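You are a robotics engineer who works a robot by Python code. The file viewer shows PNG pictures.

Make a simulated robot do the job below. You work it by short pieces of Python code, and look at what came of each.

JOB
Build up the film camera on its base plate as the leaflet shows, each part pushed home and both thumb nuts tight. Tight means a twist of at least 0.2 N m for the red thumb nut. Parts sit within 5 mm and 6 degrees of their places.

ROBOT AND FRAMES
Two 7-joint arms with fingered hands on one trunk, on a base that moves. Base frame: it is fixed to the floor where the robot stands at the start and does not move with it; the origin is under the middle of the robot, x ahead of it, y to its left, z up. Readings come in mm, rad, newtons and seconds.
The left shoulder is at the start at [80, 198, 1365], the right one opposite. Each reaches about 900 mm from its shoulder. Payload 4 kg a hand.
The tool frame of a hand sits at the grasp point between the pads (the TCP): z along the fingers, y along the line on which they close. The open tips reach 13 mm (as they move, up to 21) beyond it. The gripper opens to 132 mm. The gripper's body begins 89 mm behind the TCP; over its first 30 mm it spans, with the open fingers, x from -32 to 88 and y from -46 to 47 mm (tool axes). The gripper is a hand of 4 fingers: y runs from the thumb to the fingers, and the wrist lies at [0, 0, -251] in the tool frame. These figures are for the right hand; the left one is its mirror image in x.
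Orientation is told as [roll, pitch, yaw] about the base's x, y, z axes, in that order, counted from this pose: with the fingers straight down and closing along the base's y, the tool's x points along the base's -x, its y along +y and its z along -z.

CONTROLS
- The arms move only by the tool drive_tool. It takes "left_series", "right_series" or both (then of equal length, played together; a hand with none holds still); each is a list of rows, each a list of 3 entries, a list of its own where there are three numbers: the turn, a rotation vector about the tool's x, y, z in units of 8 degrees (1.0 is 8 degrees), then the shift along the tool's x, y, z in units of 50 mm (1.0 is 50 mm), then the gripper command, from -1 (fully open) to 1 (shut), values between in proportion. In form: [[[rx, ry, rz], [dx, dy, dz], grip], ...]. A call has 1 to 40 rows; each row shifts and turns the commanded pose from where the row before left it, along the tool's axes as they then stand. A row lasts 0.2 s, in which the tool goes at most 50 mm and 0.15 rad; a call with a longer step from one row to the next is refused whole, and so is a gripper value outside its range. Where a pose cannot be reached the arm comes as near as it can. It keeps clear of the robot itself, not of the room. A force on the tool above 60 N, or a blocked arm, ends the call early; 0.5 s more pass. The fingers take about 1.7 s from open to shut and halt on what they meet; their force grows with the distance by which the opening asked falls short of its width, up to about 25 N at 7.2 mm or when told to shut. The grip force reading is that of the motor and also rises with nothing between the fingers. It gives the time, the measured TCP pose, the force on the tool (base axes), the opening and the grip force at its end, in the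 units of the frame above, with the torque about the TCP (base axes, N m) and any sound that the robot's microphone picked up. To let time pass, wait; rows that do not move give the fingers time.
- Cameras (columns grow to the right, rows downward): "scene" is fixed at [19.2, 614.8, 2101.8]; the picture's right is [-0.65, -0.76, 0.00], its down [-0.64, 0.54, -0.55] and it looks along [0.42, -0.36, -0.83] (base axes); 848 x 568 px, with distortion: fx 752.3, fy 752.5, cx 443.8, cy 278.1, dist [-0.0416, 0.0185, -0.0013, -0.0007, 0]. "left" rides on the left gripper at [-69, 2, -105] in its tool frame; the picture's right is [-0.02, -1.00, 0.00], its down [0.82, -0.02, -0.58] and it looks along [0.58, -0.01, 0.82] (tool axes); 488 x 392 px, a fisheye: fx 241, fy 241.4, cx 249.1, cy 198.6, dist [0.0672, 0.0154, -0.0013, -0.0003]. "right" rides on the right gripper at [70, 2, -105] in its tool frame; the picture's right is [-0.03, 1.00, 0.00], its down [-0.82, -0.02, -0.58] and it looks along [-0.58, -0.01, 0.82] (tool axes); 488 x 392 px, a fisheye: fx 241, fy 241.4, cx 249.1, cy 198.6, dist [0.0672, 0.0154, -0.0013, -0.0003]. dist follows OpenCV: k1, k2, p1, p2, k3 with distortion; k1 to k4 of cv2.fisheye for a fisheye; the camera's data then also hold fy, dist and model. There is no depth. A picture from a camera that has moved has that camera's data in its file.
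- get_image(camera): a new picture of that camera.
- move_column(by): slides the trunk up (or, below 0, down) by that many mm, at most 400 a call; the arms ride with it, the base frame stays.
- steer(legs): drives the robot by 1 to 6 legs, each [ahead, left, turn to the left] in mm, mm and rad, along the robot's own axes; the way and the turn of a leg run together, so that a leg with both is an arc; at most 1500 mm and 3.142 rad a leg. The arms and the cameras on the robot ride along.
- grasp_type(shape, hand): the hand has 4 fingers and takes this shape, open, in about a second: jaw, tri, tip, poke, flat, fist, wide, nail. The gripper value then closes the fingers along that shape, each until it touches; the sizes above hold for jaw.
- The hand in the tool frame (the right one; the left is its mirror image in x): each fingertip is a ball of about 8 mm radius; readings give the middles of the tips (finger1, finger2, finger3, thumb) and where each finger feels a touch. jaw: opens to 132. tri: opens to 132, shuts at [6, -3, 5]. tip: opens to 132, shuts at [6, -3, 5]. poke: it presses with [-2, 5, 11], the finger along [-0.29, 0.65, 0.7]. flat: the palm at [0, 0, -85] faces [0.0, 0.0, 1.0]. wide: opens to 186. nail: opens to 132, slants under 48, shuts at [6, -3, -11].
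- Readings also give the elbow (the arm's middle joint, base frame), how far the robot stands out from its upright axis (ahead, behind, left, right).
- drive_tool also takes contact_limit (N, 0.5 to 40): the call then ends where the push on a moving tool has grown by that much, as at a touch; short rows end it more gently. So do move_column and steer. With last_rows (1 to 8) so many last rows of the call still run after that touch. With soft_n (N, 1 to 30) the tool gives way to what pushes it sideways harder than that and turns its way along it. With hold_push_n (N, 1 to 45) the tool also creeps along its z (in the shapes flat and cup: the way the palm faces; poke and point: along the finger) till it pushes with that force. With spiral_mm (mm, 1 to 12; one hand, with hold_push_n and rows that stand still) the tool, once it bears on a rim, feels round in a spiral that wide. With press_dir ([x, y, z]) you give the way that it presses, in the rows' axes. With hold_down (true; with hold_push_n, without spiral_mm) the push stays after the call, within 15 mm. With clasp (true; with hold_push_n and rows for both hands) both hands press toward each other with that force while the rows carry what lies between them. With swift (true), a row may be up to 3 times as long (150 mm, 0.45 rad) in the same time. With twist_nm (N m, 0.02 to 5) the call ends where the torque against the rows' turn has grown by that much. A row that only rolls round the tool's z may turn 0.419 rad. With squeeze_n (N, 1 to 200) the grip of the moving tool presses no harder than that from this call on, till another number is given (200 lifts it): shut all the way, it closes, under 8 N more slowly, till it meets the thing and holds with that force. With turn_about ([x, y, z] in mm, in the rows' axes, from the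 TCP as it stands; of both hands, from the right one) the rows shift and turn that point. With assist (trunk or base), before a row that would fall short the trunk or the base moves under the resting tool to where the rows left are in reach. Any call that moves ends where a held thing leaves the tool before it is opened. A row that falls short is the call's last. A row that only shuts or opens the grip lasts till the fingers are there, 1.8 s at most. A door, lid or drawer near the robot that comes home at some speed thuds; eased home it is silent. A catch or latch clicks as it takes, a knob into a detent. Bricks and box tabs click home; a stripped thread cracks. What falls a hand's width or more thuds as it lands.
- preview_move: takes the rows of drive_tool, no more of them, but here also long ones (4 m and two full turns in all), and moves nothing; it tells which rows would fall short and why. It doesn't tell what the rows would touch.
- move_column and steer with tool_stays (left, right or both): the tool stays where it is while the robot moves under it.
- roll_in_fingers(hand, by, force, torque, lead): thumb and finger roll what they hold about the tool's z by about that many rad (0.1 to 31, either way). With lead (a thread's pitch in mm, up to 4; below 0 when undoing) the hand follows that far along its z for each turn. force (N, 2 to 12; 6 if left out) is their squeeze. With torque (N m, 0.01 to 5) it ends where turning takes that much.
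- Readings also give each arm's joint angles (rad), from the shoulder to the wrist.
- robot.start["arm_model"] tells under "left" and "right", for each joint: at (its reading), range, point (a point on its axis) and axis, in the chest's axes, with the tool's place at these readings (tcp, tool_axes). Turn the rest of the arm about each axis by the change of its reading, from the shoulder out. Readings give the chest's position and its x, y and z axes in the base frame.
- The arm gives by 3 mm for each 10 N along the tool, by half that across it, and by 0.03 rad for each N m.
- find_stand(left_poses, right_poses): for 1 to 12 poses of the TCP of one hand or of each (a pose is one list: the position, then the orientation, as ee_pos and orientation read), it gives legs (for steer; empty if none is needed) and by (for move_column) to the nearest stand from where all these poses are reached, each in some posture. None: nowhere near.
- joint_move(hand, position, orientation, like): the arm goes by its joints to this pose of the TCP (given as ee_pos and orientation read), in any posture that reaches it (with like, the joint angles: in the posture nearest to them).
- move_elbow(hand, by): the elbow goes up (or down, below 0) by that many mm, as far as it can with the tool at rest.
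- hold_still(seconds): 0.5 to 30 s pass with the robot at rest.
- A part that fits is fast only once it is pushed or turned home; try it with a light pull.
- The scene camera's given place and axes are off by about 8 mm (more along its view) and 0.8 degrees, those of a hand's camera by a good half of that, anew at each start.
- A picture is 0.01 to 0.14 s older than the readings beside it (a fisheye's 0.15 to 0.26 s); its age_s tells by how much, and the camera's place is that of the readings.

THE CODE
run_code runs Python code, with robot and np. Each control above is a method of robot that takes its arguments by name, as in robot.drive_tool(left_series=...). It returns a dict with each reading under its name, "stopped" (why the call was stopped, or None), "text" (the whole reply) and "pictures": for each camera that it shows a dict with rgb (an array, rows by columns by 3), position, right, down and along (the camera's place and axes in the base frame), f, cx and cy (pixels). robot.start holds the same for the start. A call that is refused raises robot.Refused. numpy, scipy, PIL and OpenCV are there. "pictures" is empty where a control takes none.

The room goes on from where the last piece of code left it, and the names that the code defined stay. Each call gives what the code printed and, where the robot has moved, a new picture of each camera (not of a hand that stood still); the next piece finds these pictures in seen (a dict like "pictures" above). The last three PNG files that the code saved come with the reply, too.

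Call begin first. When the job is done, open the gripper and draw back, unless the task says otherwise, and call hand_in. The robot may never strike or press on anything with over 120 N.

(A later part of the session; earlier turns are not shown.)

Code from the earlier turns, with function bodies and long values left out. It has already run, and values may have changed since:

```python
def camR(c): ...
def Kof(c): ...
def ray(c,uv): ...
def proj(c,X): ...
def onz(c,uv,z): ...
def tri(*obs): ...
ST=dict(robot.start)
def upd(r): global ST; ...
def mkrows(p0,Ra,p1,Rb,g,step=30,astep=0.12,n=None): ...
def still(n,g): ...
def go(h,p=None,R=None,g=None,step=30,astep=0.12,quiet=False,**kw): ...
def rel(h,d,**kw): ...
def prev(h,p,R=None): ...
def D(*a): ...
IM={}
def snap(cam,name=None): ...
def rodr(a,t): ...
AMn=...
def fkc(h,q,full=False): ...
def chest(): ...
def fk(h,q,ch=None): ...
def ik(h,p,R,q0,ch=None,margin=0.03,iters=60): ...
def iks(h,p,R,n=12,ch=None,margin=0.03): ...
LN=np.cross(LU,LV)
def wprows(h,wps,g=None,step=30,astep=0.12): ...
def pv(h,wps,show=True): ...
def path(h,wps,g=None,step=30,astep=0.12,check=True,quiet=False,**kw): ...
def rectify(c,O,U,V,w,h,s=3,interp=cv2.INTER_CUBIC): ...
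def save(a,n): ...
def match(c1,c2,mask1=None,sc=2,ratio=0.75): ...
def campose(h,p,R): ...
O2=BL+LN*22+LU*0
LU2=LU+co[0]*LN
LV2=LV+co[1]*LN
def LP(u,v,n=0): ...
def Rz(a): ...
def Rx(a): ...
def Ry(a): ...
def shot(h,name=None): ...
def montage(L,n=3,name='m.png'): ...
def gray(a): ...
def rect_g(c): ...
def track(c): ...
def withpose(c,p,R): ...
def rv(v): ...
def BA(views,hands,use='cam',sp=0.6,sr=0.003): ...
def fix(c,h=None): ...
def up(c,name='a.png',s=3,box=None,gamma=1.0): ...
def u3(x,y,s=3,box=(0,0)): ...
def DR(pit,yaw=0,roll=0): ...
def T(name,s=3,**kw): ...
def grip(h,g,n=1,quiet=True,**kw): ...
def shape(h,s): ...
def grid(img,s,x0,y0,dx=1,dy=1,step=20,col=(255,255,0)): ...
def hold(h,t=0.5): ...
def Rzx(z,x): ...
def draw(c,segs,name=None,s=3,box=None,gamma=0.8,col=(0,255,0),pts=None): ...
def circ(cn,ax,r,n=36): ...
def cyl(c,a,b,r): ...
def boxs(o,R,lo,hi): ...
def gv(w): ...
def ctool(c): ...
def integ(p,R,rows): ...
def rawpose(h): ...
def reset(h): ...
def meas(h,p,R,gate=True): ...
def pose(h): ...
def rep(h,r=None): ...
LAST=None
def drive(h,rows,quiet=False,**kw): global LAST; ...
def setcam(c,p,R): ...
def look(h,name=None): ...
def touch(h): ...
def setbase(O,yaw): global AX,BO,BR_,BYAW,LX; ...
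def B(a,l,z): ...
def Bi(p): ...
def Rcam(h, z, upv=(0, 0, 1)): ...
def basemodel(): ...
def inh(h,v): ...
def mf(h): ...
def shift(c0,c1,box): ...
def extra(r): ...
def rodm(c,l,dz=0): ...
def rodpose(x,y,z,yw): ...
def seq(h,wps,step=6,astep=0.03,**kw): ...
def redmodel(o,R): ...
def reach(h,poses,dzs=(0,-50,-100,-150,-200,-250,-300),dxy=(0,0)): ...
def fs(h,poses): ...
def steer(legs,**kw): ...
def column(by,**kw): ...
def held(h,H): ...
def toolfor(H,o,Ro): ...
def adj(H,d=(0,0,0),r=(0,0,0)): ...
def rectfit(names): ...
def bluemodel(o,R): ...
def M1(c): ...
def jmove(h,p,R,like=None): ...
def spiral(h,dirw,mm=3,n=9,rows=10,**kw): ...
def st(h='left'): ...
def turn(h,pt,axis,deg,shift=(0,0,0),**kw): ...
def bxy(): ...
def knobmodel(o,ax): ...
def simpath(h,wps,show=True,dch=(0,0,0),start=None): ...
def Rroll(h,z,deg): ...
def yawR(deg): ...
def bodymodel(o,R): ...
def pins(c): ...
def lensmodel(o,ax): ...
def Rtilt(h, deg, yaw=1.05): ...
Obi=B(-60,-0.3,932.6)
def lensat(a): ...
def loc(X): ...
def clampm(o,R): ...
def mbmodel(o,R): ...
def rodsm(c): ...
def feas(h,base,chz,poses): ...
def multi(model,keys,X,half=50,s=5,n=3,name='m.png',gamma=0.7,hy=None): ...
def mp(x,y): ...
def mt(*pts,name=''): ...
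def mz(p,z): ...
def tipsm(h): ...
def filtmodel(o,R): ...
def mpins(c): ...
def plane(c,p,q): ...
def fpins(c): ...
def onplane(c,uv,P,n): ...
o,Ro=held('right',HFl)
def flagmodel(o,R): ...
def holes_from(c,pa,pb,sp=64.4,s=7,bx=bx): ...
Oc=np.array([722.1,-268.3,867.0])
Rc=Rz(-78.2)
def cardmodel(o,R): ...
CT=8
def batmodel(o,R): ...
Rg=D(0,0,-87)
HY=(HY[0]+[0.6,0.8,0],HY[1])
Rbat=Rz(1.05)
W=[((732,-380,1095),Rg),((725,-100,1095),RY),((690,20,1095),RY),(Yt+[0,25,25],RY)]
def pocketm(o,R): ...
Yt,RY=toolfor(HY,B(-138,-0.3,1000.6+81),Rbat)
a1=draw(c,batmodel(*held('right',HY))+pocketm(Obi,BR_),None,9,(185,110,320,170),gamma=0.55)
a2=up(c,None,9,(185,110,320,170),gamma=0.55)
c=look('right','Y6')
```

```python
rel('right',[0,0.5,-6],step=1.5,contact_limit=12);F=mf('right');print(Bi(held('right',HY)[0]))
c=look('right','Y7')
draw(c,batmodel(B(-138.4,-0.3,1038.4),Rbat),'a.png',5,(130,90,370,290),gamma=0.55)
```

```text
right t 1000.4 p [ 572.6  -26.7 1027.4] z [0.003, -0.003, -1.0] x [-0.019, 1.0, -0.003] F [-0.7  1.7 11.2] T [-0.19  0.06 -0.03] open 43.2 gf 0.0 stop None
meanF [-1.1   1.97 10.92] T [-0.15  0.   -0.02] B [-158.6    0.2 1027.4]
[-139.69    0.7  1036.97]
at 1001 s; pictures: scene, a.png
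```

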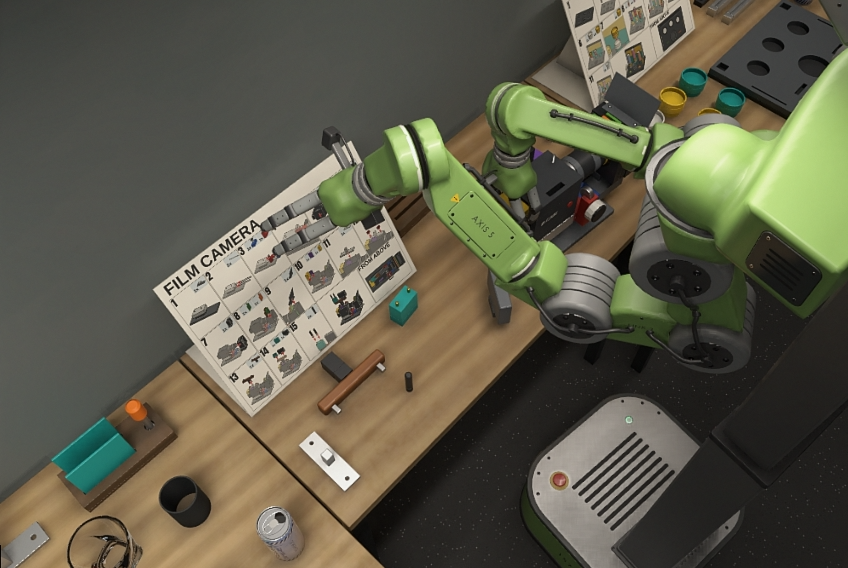

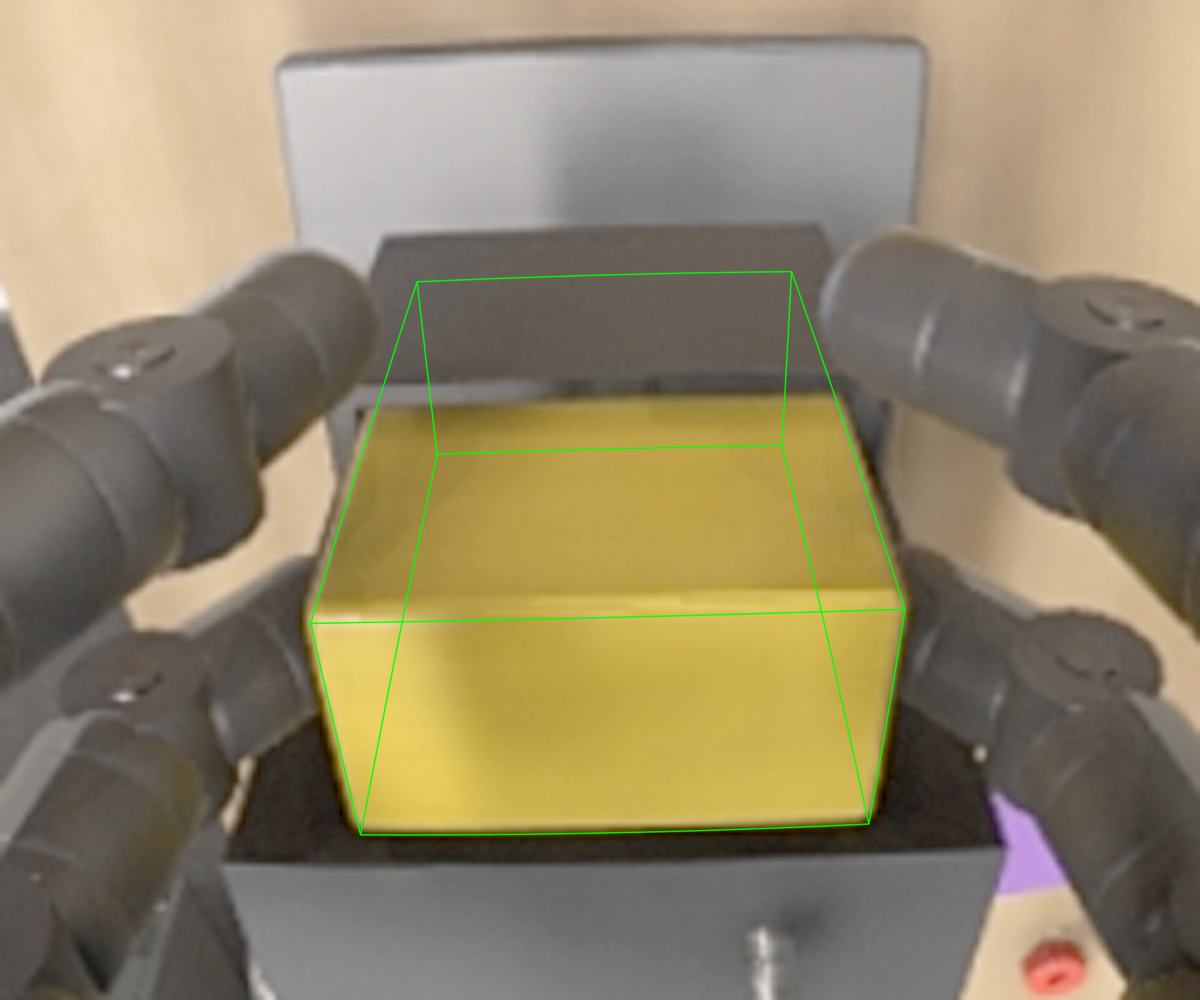

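```python
rel('right',[0,-0.3,3.0],quiet=True);mf('right')
grip('right',gv(80));grip('right',gv(80),2)
rel('right',[0,0,60],step=10,contact_limit=4)
c=look('right','Y8')
multi([],['GAP'],Obi+BR_@[-80,-33,40],half=50,s=9,n=1,gamma=0.5,name='b.png')
g=IM['GAP']
segs=[[Obi+BR_@[-98.5,-33.5,z],Obi+BR_@[-90,-33.5,z]] for z in (15,20,25,68)]
multi(segs,['GAP'],Obi+BR_@[-80,-33,40],half=50,s=9,n=1,gamma=0.5,name='b.png')
draw(c,batmodel(B(-139,-0.3,1038.4),Rbat)+bodymodel(Obi,BR_)[:12],'a.png',5,(130,70,370,270),gamma=0.55)
```

```text
meanF [-0.32  1.98  2.68] T [-0.02  0.    0.09] B [-156.9   -0.1 1029.7]
right t 1008.0 p [ 572.1  -28.2 1086.8] z [0.0, -0.003, -1.0] x [-0.013, 1.0, -0.003] F [ 0.1  1.  -0.3] T [-0.04  0.01  0.01] open 79.8 gf 0.0 stop None
at 1009 s; pictures: scene, right, b.png, a.png
```

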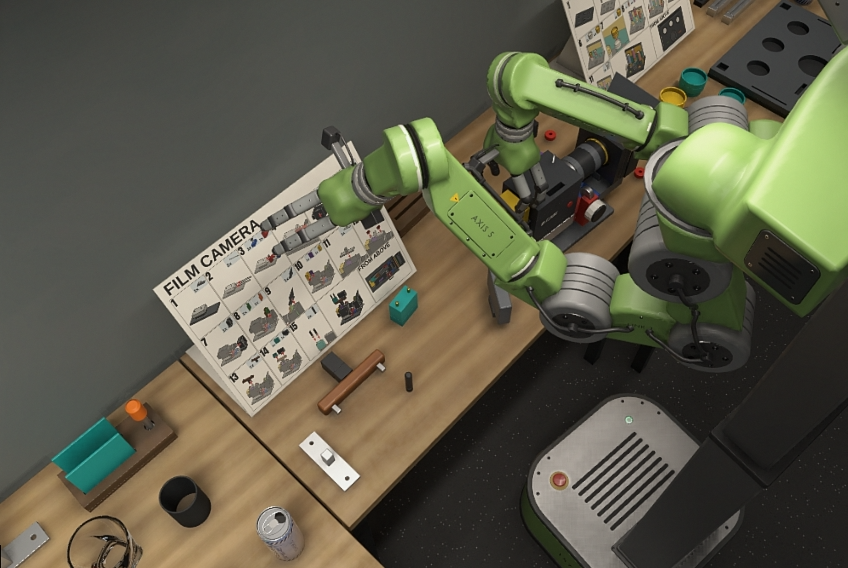

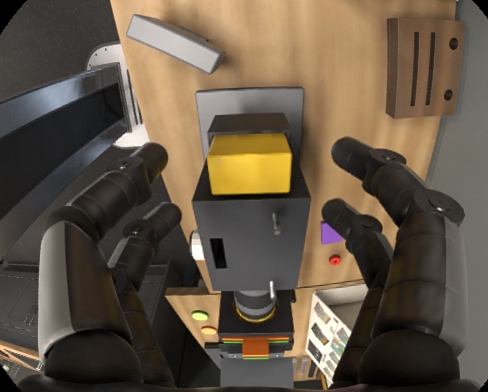

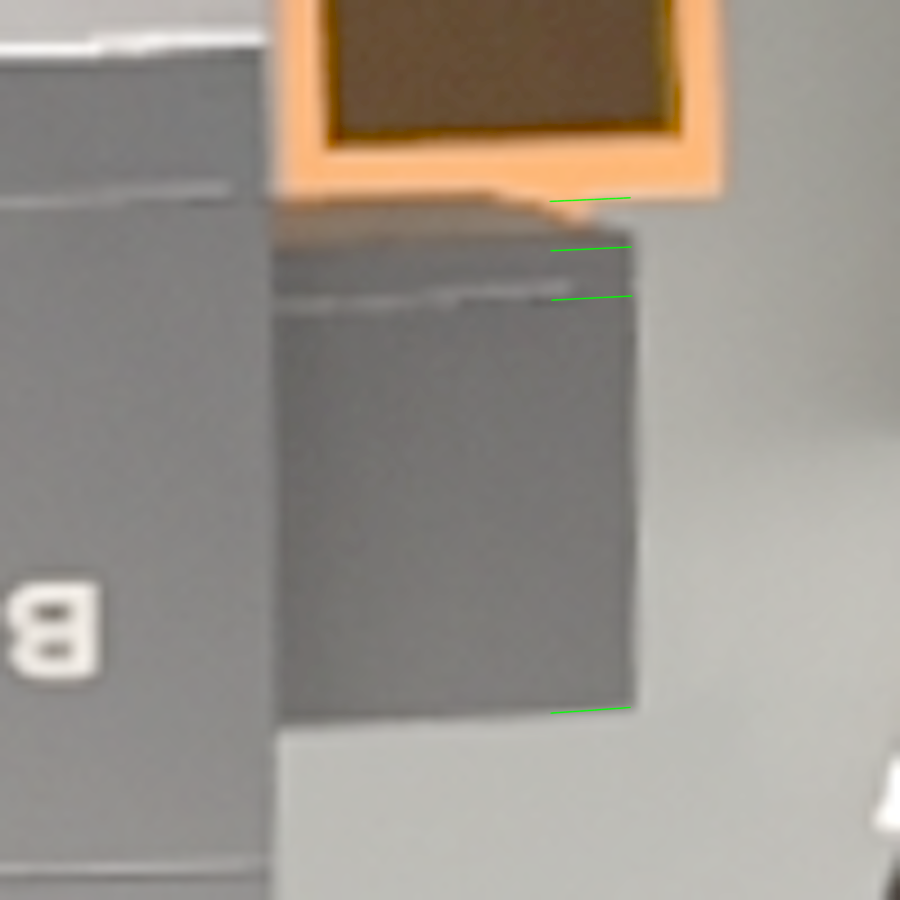

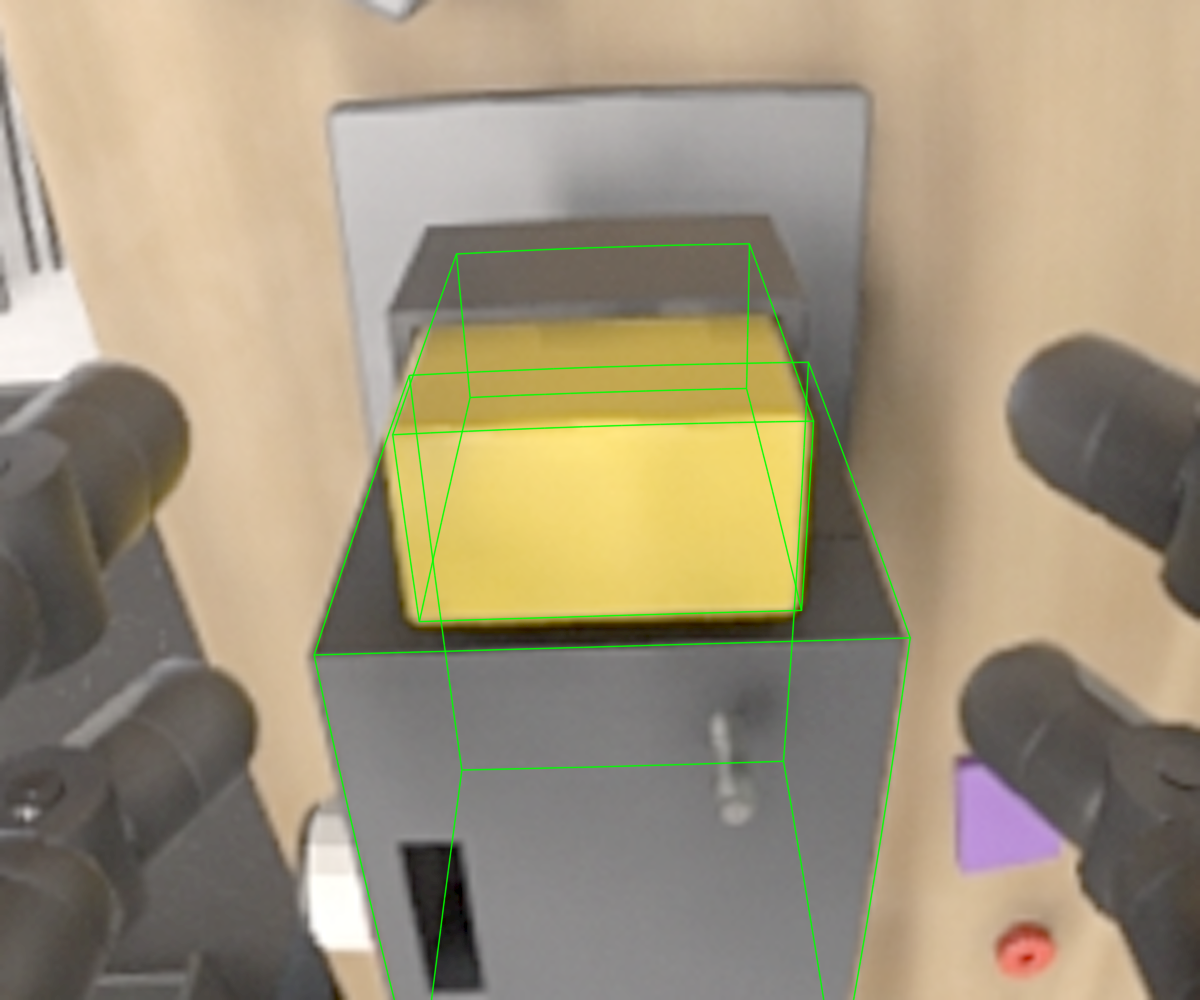

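```python
import inspect
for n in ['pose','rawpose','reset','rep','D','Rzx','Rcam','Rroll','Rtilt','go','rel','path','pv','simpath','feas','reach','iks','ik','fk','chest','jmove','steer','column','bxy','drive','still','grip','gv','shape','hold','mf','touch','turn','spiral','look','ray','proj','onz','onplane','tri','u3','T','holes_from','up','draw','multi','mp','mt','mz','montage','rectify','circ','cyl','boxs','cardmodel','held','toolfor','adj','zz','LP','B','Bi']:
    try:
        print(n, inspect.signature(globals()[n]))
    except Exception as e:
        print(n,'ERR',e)
print(list(IM.keys()))
c=look('scene','S6')
up(c,'s6.png',2)
```

```text
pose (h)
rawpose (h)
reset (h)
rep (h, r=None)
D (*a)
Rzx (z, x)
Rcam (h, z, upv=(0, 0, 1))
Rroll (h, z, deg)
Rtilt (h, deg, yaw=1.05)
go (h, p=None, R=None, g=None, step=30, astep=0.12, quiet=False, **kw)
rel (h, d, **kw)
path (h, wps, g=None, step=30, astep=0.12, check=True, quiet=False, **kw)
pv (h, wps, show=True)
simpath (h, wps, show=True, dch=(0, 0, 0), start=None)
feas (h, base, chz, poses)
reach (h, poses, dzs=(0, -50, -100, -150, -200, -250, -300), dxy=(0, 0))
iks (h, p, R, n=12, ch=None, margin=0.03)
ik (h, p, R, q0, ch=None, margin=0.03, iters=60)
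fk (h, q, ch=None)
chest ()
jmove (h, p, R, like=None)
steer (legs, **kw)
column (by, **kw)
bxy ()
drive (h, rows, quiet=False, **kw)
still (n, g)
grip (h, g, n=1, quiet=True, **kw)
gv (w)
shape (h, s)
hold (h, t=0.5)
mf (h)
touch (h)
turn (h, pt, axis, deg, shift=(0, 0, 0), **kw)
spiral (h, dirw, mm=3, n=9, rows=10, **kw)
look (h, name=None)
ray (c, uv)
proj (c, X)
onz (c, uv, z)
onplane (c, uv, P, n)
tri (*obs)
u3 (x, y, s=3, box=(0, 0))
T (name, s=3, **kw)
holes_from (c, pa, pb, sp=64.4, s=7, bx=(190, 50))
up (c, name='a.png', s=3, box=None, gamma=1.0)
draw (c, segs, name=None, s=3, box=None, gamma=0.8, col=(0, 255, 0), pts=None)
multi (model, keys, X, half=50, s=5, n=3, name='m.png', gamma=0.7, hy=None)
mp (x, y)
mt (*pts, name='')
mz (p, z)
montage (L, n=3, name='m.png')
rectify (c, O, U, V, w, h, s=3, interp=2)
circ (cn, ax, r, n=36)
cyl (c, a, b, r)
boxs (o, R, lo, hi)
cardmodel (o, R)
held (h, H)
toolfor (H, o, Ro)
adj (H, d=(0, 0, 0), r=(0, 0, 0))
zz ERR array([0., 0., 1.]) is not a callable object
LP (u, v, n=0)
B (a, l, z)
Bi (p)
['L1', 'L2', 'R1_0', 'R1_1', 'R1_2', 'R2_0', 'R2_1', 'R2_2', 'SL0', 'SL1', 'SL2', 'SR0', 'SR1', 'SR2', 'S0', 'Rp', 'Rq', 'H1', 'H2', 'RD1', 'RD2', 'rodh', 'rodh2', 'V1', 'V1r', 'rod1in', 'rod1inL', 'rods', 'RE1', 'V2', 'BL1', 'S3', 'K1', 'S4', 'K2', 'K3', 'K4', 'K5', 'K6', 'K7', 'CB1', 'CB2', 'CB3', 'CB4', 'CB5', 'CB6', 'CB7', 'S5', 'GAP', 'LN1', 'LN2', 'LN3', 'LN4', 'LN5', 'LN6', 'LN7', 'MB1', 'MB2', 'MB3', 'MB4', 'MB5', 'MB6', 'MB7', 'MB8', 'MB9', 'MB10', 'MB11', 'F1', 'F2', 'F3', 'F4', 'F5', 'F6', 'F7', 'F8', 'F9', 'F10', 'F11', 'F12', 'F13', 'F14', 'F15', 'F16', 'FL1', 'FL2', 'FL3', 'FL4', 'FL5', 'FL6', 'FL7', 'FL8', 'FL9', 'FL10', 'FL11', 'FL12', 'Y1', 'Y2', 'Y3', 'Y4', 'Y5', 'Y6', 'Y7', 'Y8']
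at 1009 s; pictures: s6.png
```

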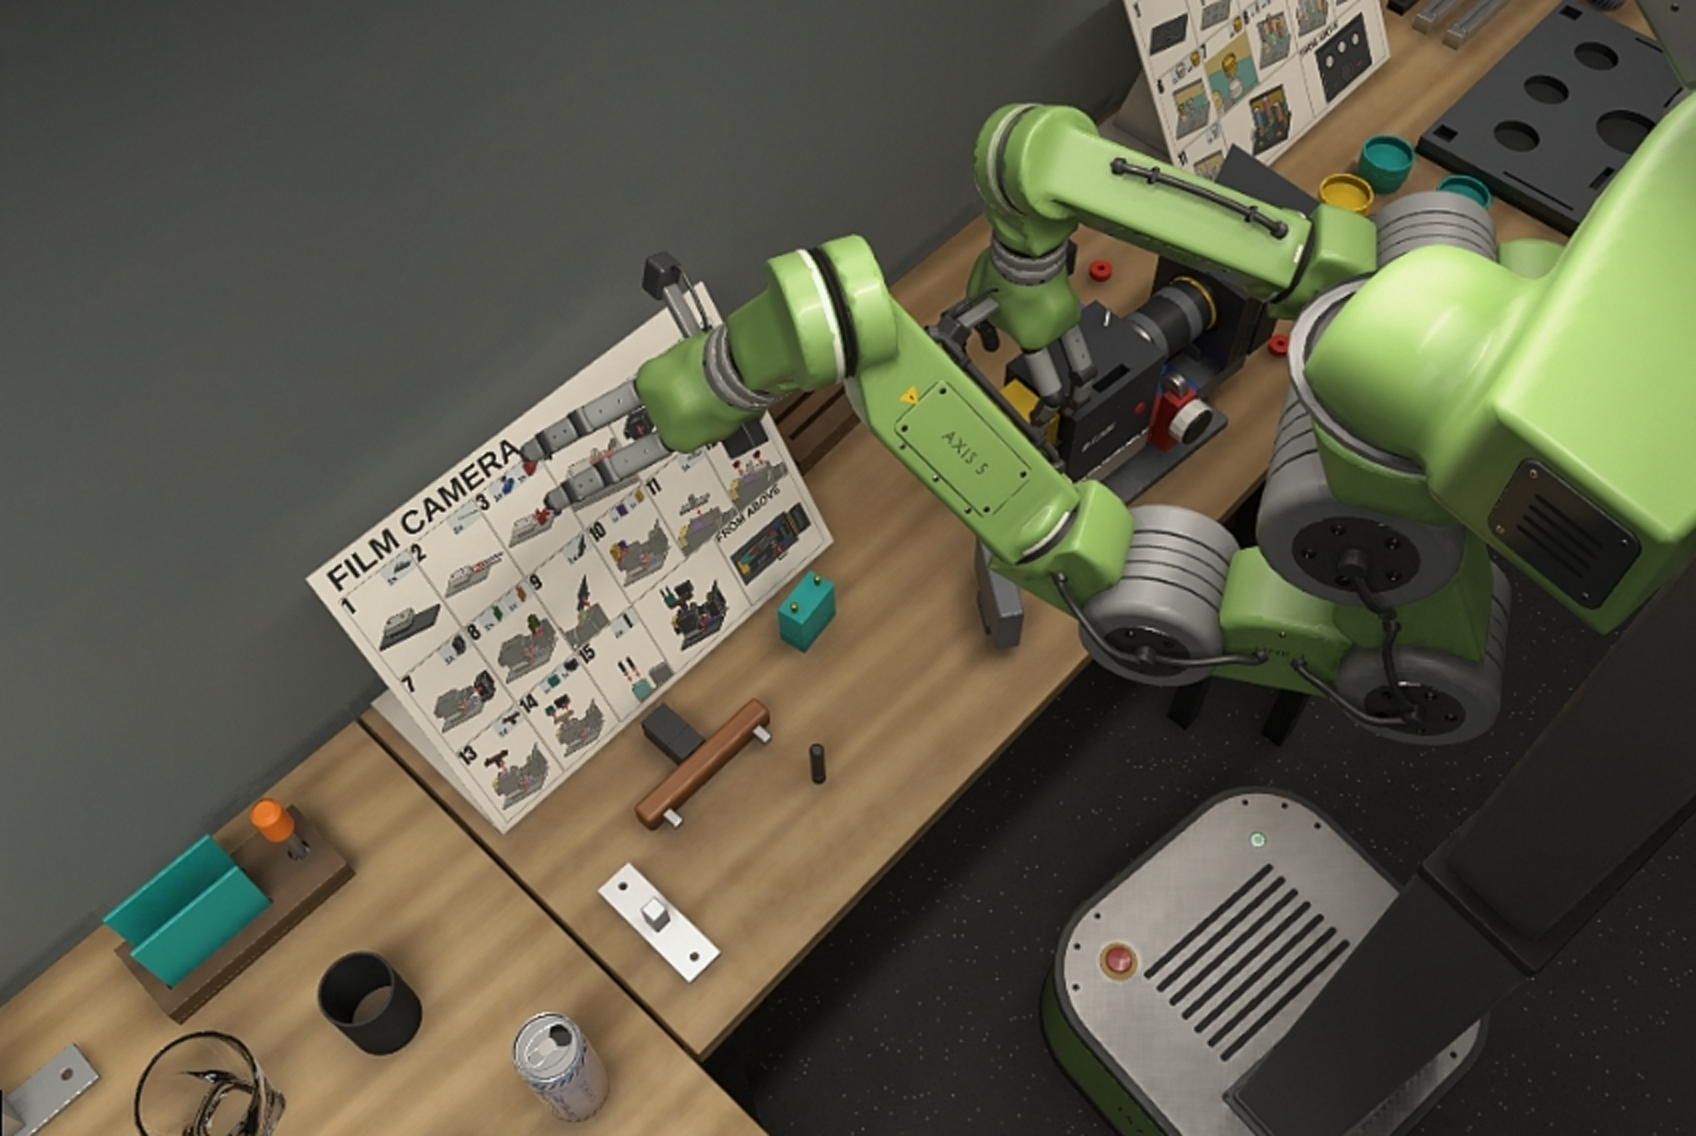

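```python
print(pose('right'),pose('left'))
print(LAST.keys() if hasattr(LAST,'keys') else LAST)
print(Oc,Rc,CT)
```

```text
(array([ 571.97,  -28.35, 1086.69]), array([[-0.01,  1.  ,  0.  ],
       [ 1.  ,  0.01, -0.  ],
       [-0.  ,  0.  , -1.  ]])) (array([ 631.5,  313. , 1244.1]), array([[-0.82, -0.08,  0.56],
       [ 0.12,  0.95,  0.3 ],
       [-0.56,  0.31, -0.77]]))
dict_keys(['stopped', 'text', 't', 'left_ee_pos', 'left_orientation', 'left_force', 'left_wrist_torque', 'left_opening', 'left_grasp_force', 'left_shape', 'left_fingertips', 'left_joint angles', 'left_elbow', 'right_ee_pos', 'right_orientation', 'right_force', 'right_wrist_torque', 'right_opening', 'right_grasp_force', 'right_shape', 'right_fingertips', 'right_joint angles', 'right_elbow', "right joints allow a turn about the tool's z of", 'trunk travel left (down, up)', 'robot x, y, heading', 'stands out', 'chest position', 'chest axes', 'stops so far', 'pictures'])
[ 722.1 -268.3  867. ] [[ 0.2   0.98  0.  ]
 [-0.98  0.2  -0.  ]
 [-0.    0.    1.  ]] 8
at 1009 s; pictures: none, as the robot has not moved
```

```python
c=look('left','LF1');up(c,'a.png',3)
print(O2,LU2,LV2,LN)
print(c['position'],c['along'])
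montage([up(IM[k],None,1.5) for k in ['L1','L2','R1_0','R1_1','R1_2','R2_0']],3,'m.png')
```

```text
[625.94 530.96 861.  ] [ 0.11 -0.99  0.01] [0.51 0.07 0.86] [-0.86 -0.11  0.5 ]
[ 624.84  275.03 1376.38] [-0.01  0.3  -0.95]
at 1009 s; pictures: scene, a.png
```

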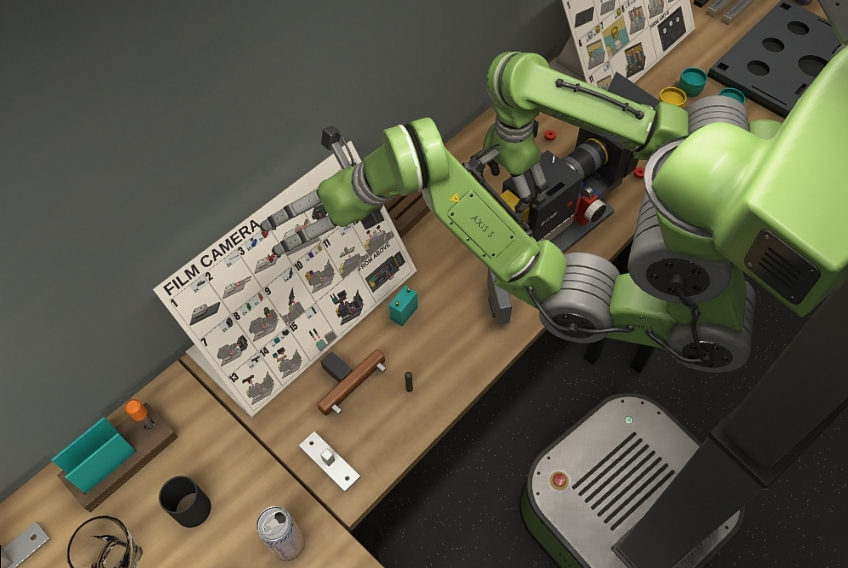

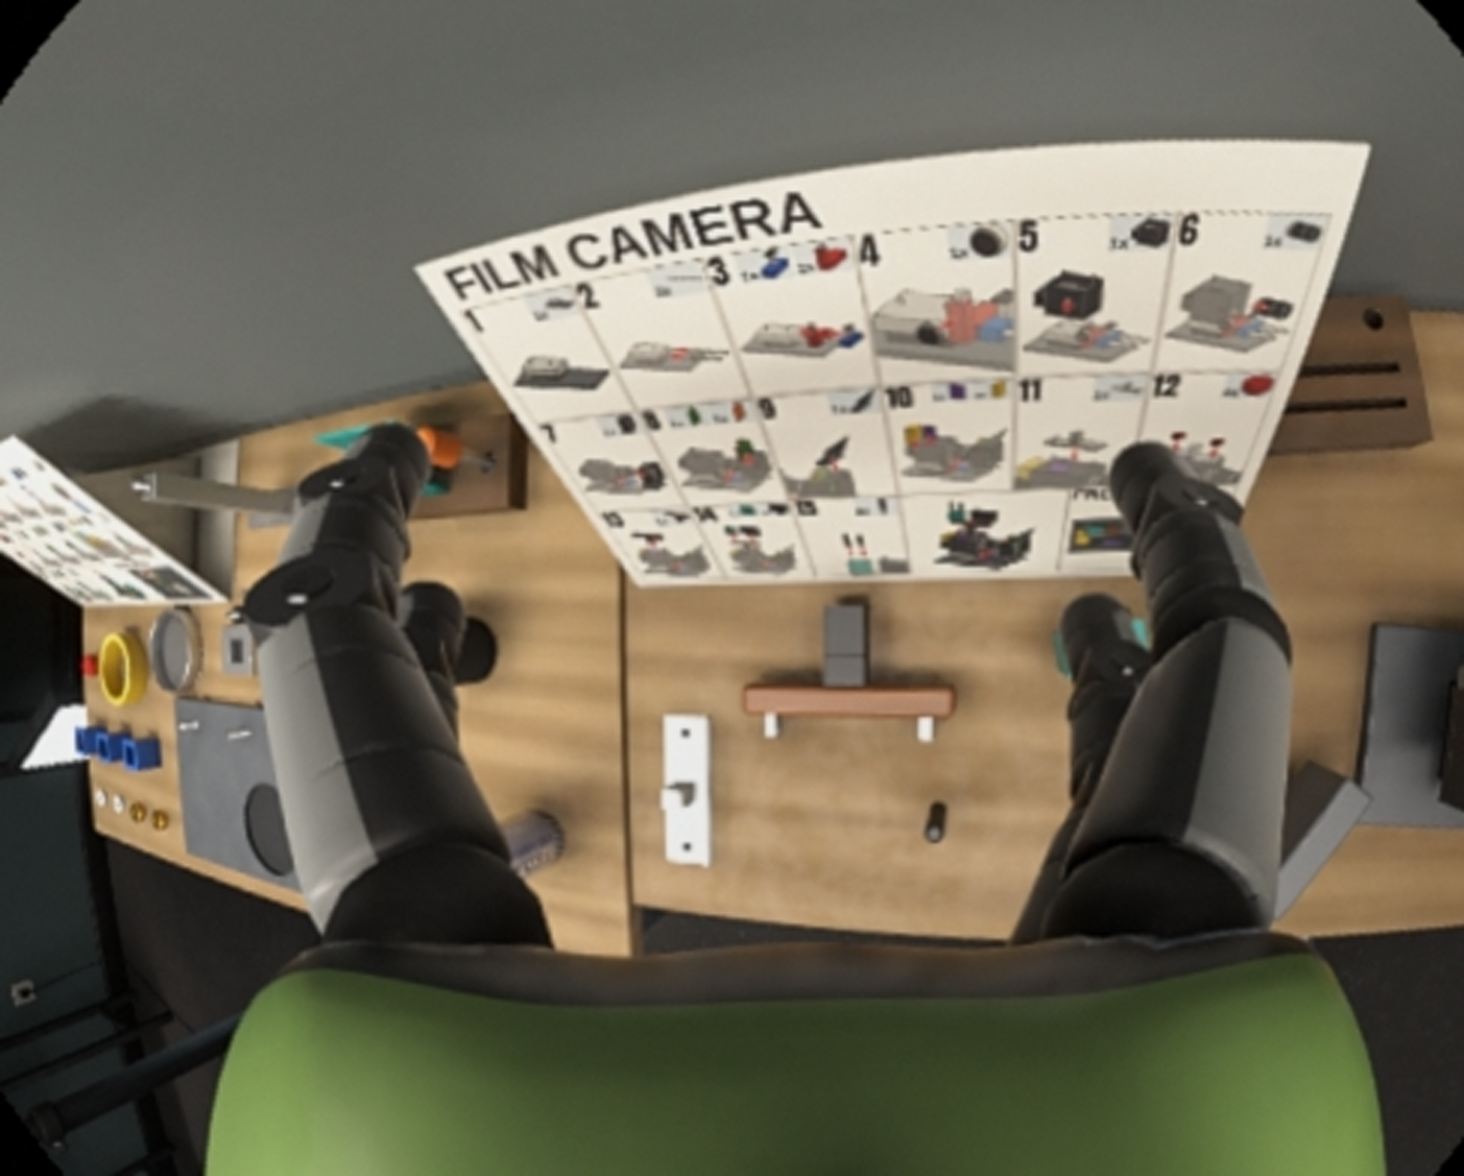

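```python
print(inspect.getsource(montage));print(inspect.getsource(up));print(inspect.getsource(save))
for k in ['L1','L2','R1_0','R1_1','R1_2','R2_0','R2_1','R2_2']:
    c=IM[k];d=c['position']-O2;print(k,c['hand'],np.round([d@LU2,d@LV2,d@LN]),c['rgb'].shape)
o=[]
for k in ['R1_0','R1_1','R1_2','R2_0','R2_1','R2_2']:
    o.append(up(IM[k],None,1))
montage(o,3,'m1.png')
```

```text
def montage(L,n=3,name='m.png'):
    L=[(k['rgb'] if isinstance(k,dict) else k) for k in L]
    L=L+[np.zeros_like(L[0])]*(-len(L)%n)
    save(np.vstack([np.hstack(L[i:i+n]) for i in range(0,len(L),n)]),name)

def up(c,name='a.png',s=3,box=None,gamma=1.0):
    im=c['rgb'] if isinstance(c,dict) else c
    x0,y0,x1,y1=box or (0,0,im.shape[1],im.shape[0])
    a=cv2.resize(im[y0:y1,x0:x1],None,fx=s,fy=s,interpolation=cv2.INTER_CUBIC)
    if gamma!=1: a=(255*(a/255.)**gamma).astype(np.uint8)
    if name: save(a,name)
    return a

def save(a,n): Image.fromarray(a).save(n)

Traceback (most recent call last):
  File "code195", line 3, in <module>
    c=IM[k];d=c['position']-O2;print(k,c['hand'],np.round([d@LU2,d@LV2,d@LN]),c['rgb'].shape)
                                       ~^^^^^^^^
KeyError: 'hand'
at 1009 s; pictures: none, as the robot has not moved
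```

```python
for k in ['L1','L2','R1_0','R1_1','R1_2','R2_0','R2_1','R2_2']:
    c=IM[k];d=c['position']-O2;print(k,np.round([d@LU2,d@LV2,d@LN]),c['rgb'].shape)
montage([IM[k] for k in ['R1_0','R1_1','R1_2','R2_0','R2_1','R2_2']],3,'m1.png')
```

```text
L1 [203. 250. 248.] (392, 488, 3)
L2 [134. 250. 228.] (392, 488, 3)
R1_0 [ 70. 251. 131.] (392, 488, 3)
R1_1 [215. 251. 137.] (392, 488, 3)
R1_2 [356. 252. 138.] (392, 488, 3)
R2_0 [338. 201. 131.] (392, 488, 3)
R2_1 [214. 206. 128.] (392, 488, 3)
R2_2 [ 76. 201. 125.] (392, 488, 3)
at 1009 s; pictures: m1.png
```

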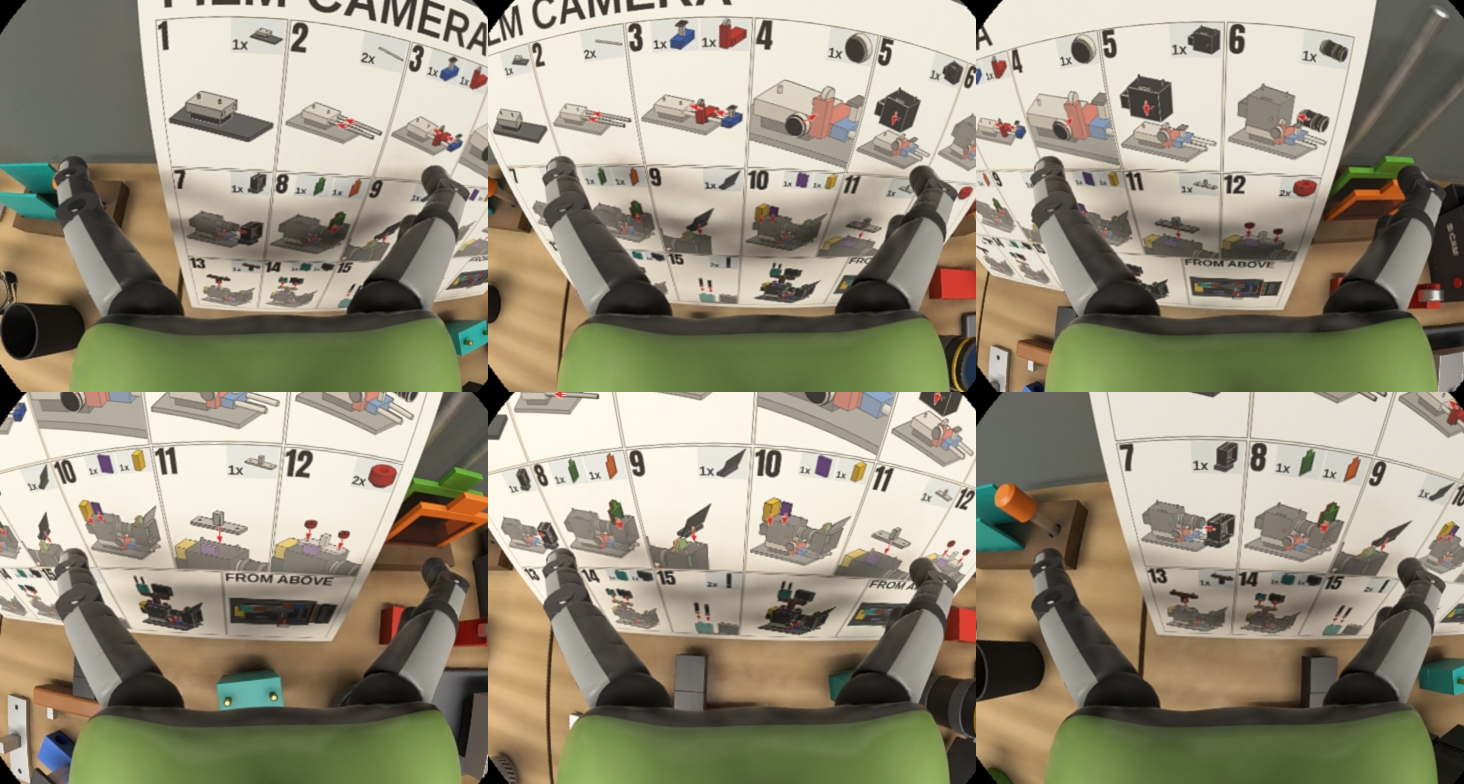

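```python
a=rectify(IM['R2_1'],LP(200,200),LU2,-LV2,80,110,8)
b=rectify(IM['R2_0'],LP(275,200),LU2,-LV2,140,110,8)
save(np.hstack([a,b]),'p.png')
multi(cardmodel(Oc,Rc),['Y1','Y2','Y3','F15','F16','FL1'],Oc,half=40,s=6)
```

```text
at 1009 s; pictures: p.png, m.png
```

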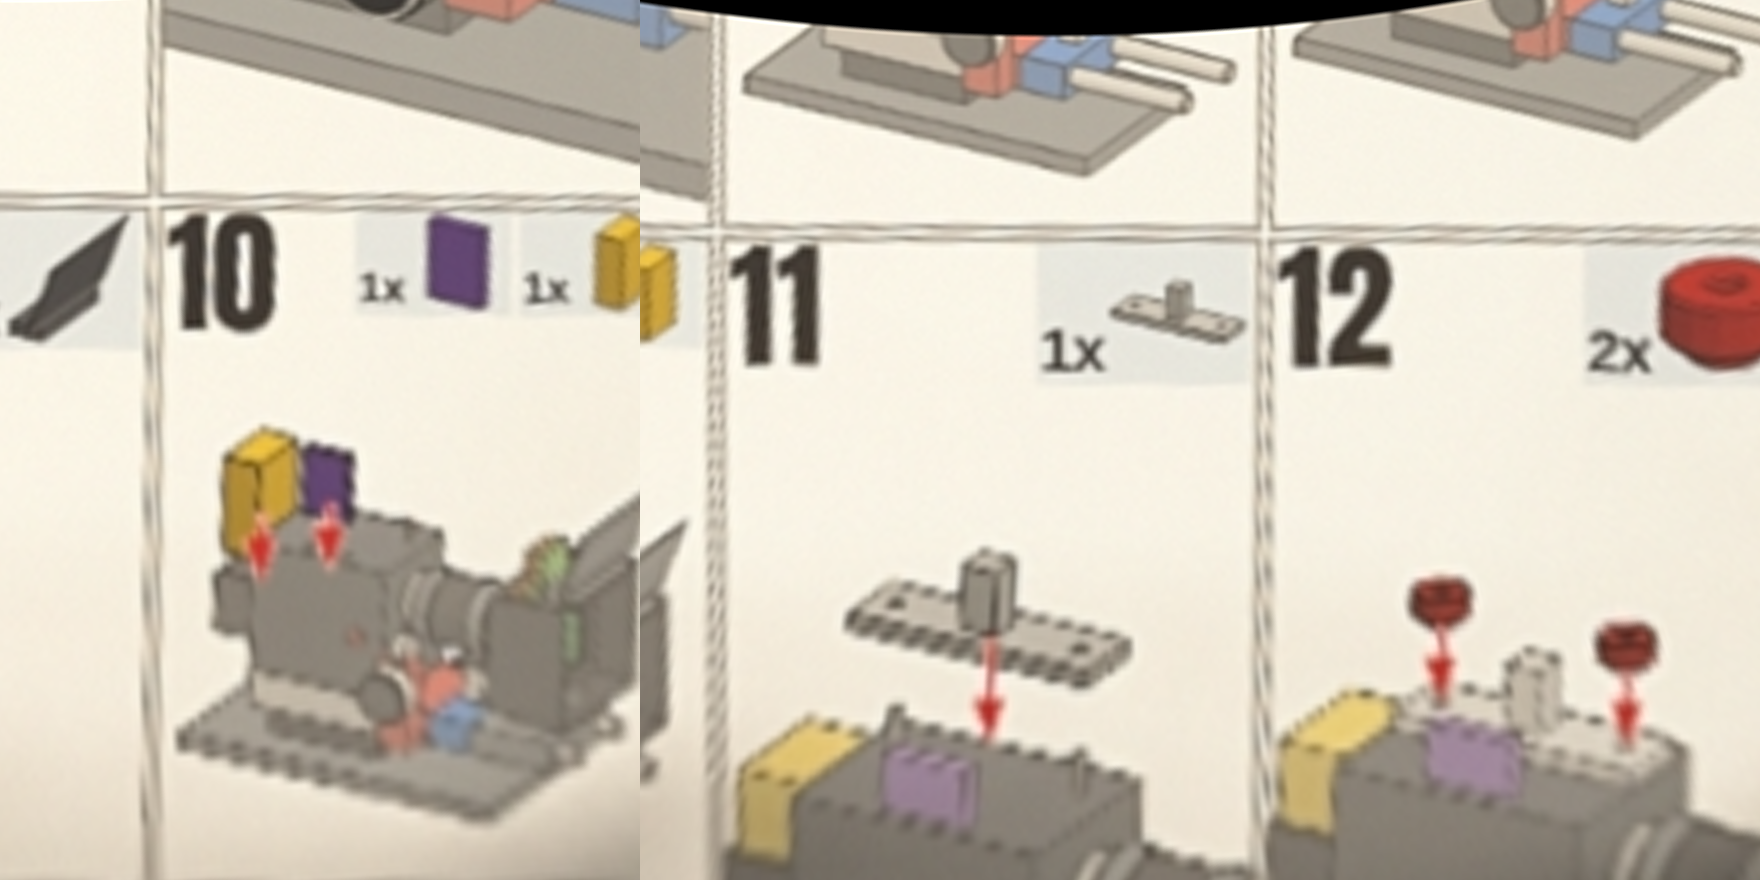

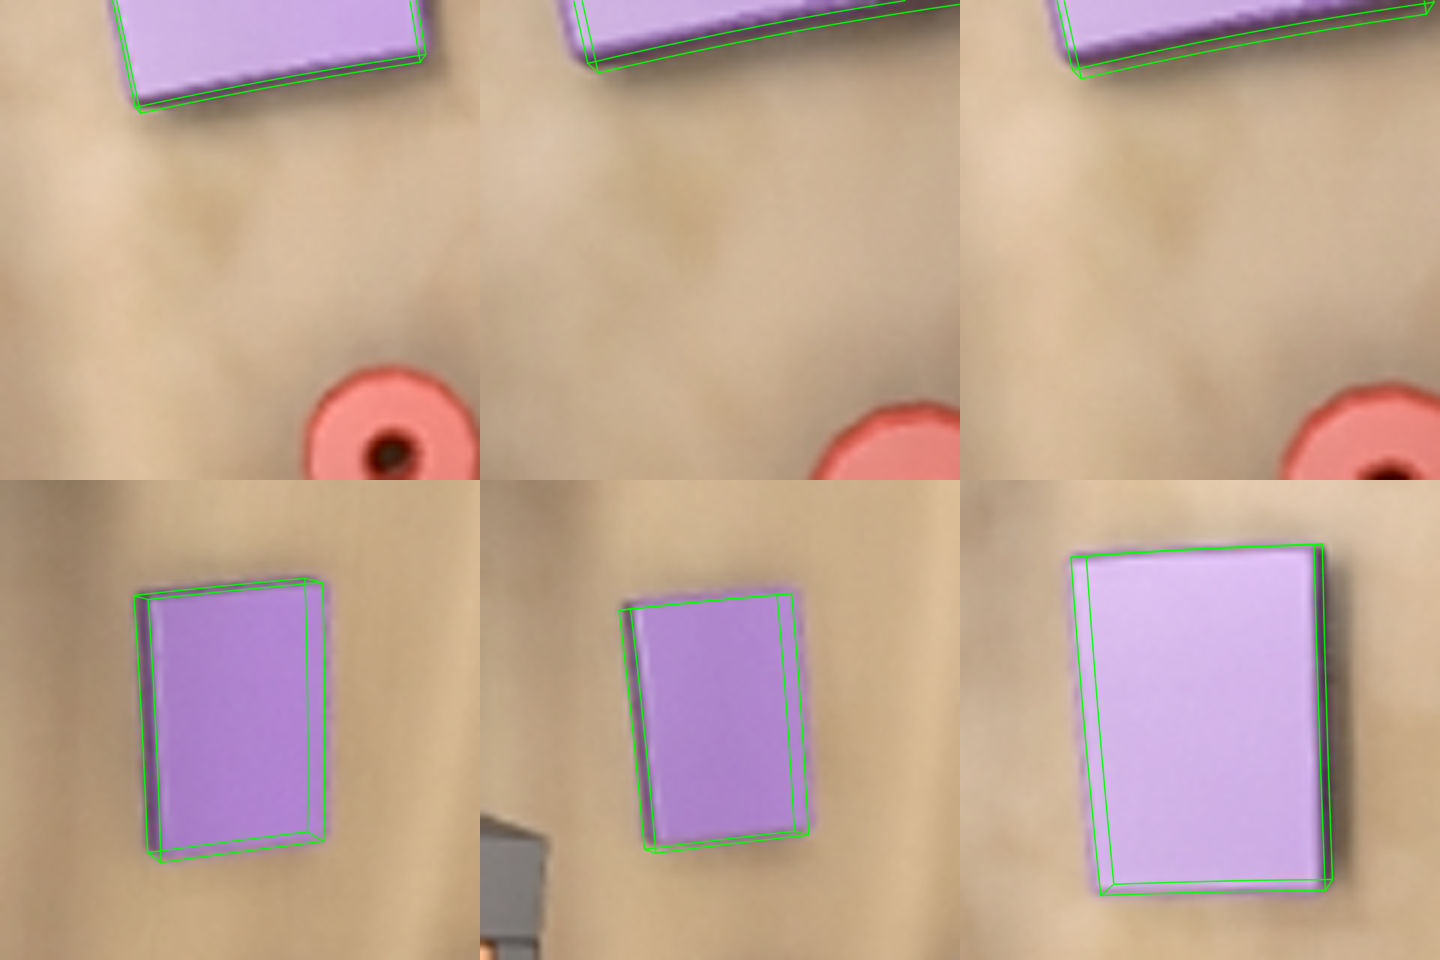

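```python
for h in ['right','left']:
    q=np.array(ST[h+'_joint angles']);print(h,q);print(np.round(fk(h,q)[2]));print(AMn[h]['rg'].T)
print(chest(),ST['trunk travel left (down, up)'])
```

```text
right [-0.7   0.05  1.52  0.32  0.92 -2.42  1.58]
[[ 198. -324. 1510.]
 [ 198. -324. 1410.]
 [ 204. -320. 1242.]
 [ 336. -215. 1277.]
 [ 418. -150. 1273.]
 [ 572.  -28. 1338.]
 [ 572.  -28. 1268.]]
[[-1.87 -1.15 -0.45  0.03 -2.86 -2.86 -3.  ]
 [ 1.87  2.16  1.66  2.57  2.86  2.86  3.  ]]
left [ 0.57 -0.47  1.68  1.2   0.78 -2.14  1.76]
[[ 209.   70. 1509.]
 [ 209.   70. 1409.]
 [ 144.   31. 1259.]
 [ 289.  119. 1234.]
 [ 368.  167. 1284.]
 [ 485.  238. 1439.]
 [ 525.  259. 1385.]]
[[-1.87 -1.15 -0.45  0.03 -2.86 -2.86 -3.  ]
 [ 1.87  2.16  1.66  2.57  2.86  2.86  3.  ]]
(array([ 125. , -124.6, 1409.4]), array([[ 1.  ,  0.03,  0.  ],
       [-0.03,  1.  ,  0.  ],
       [-0.  , -0.  ,  1.  ]])) [-819.0, 21.0]
at 1009 s; pictures: none, as the robot has not moved
```

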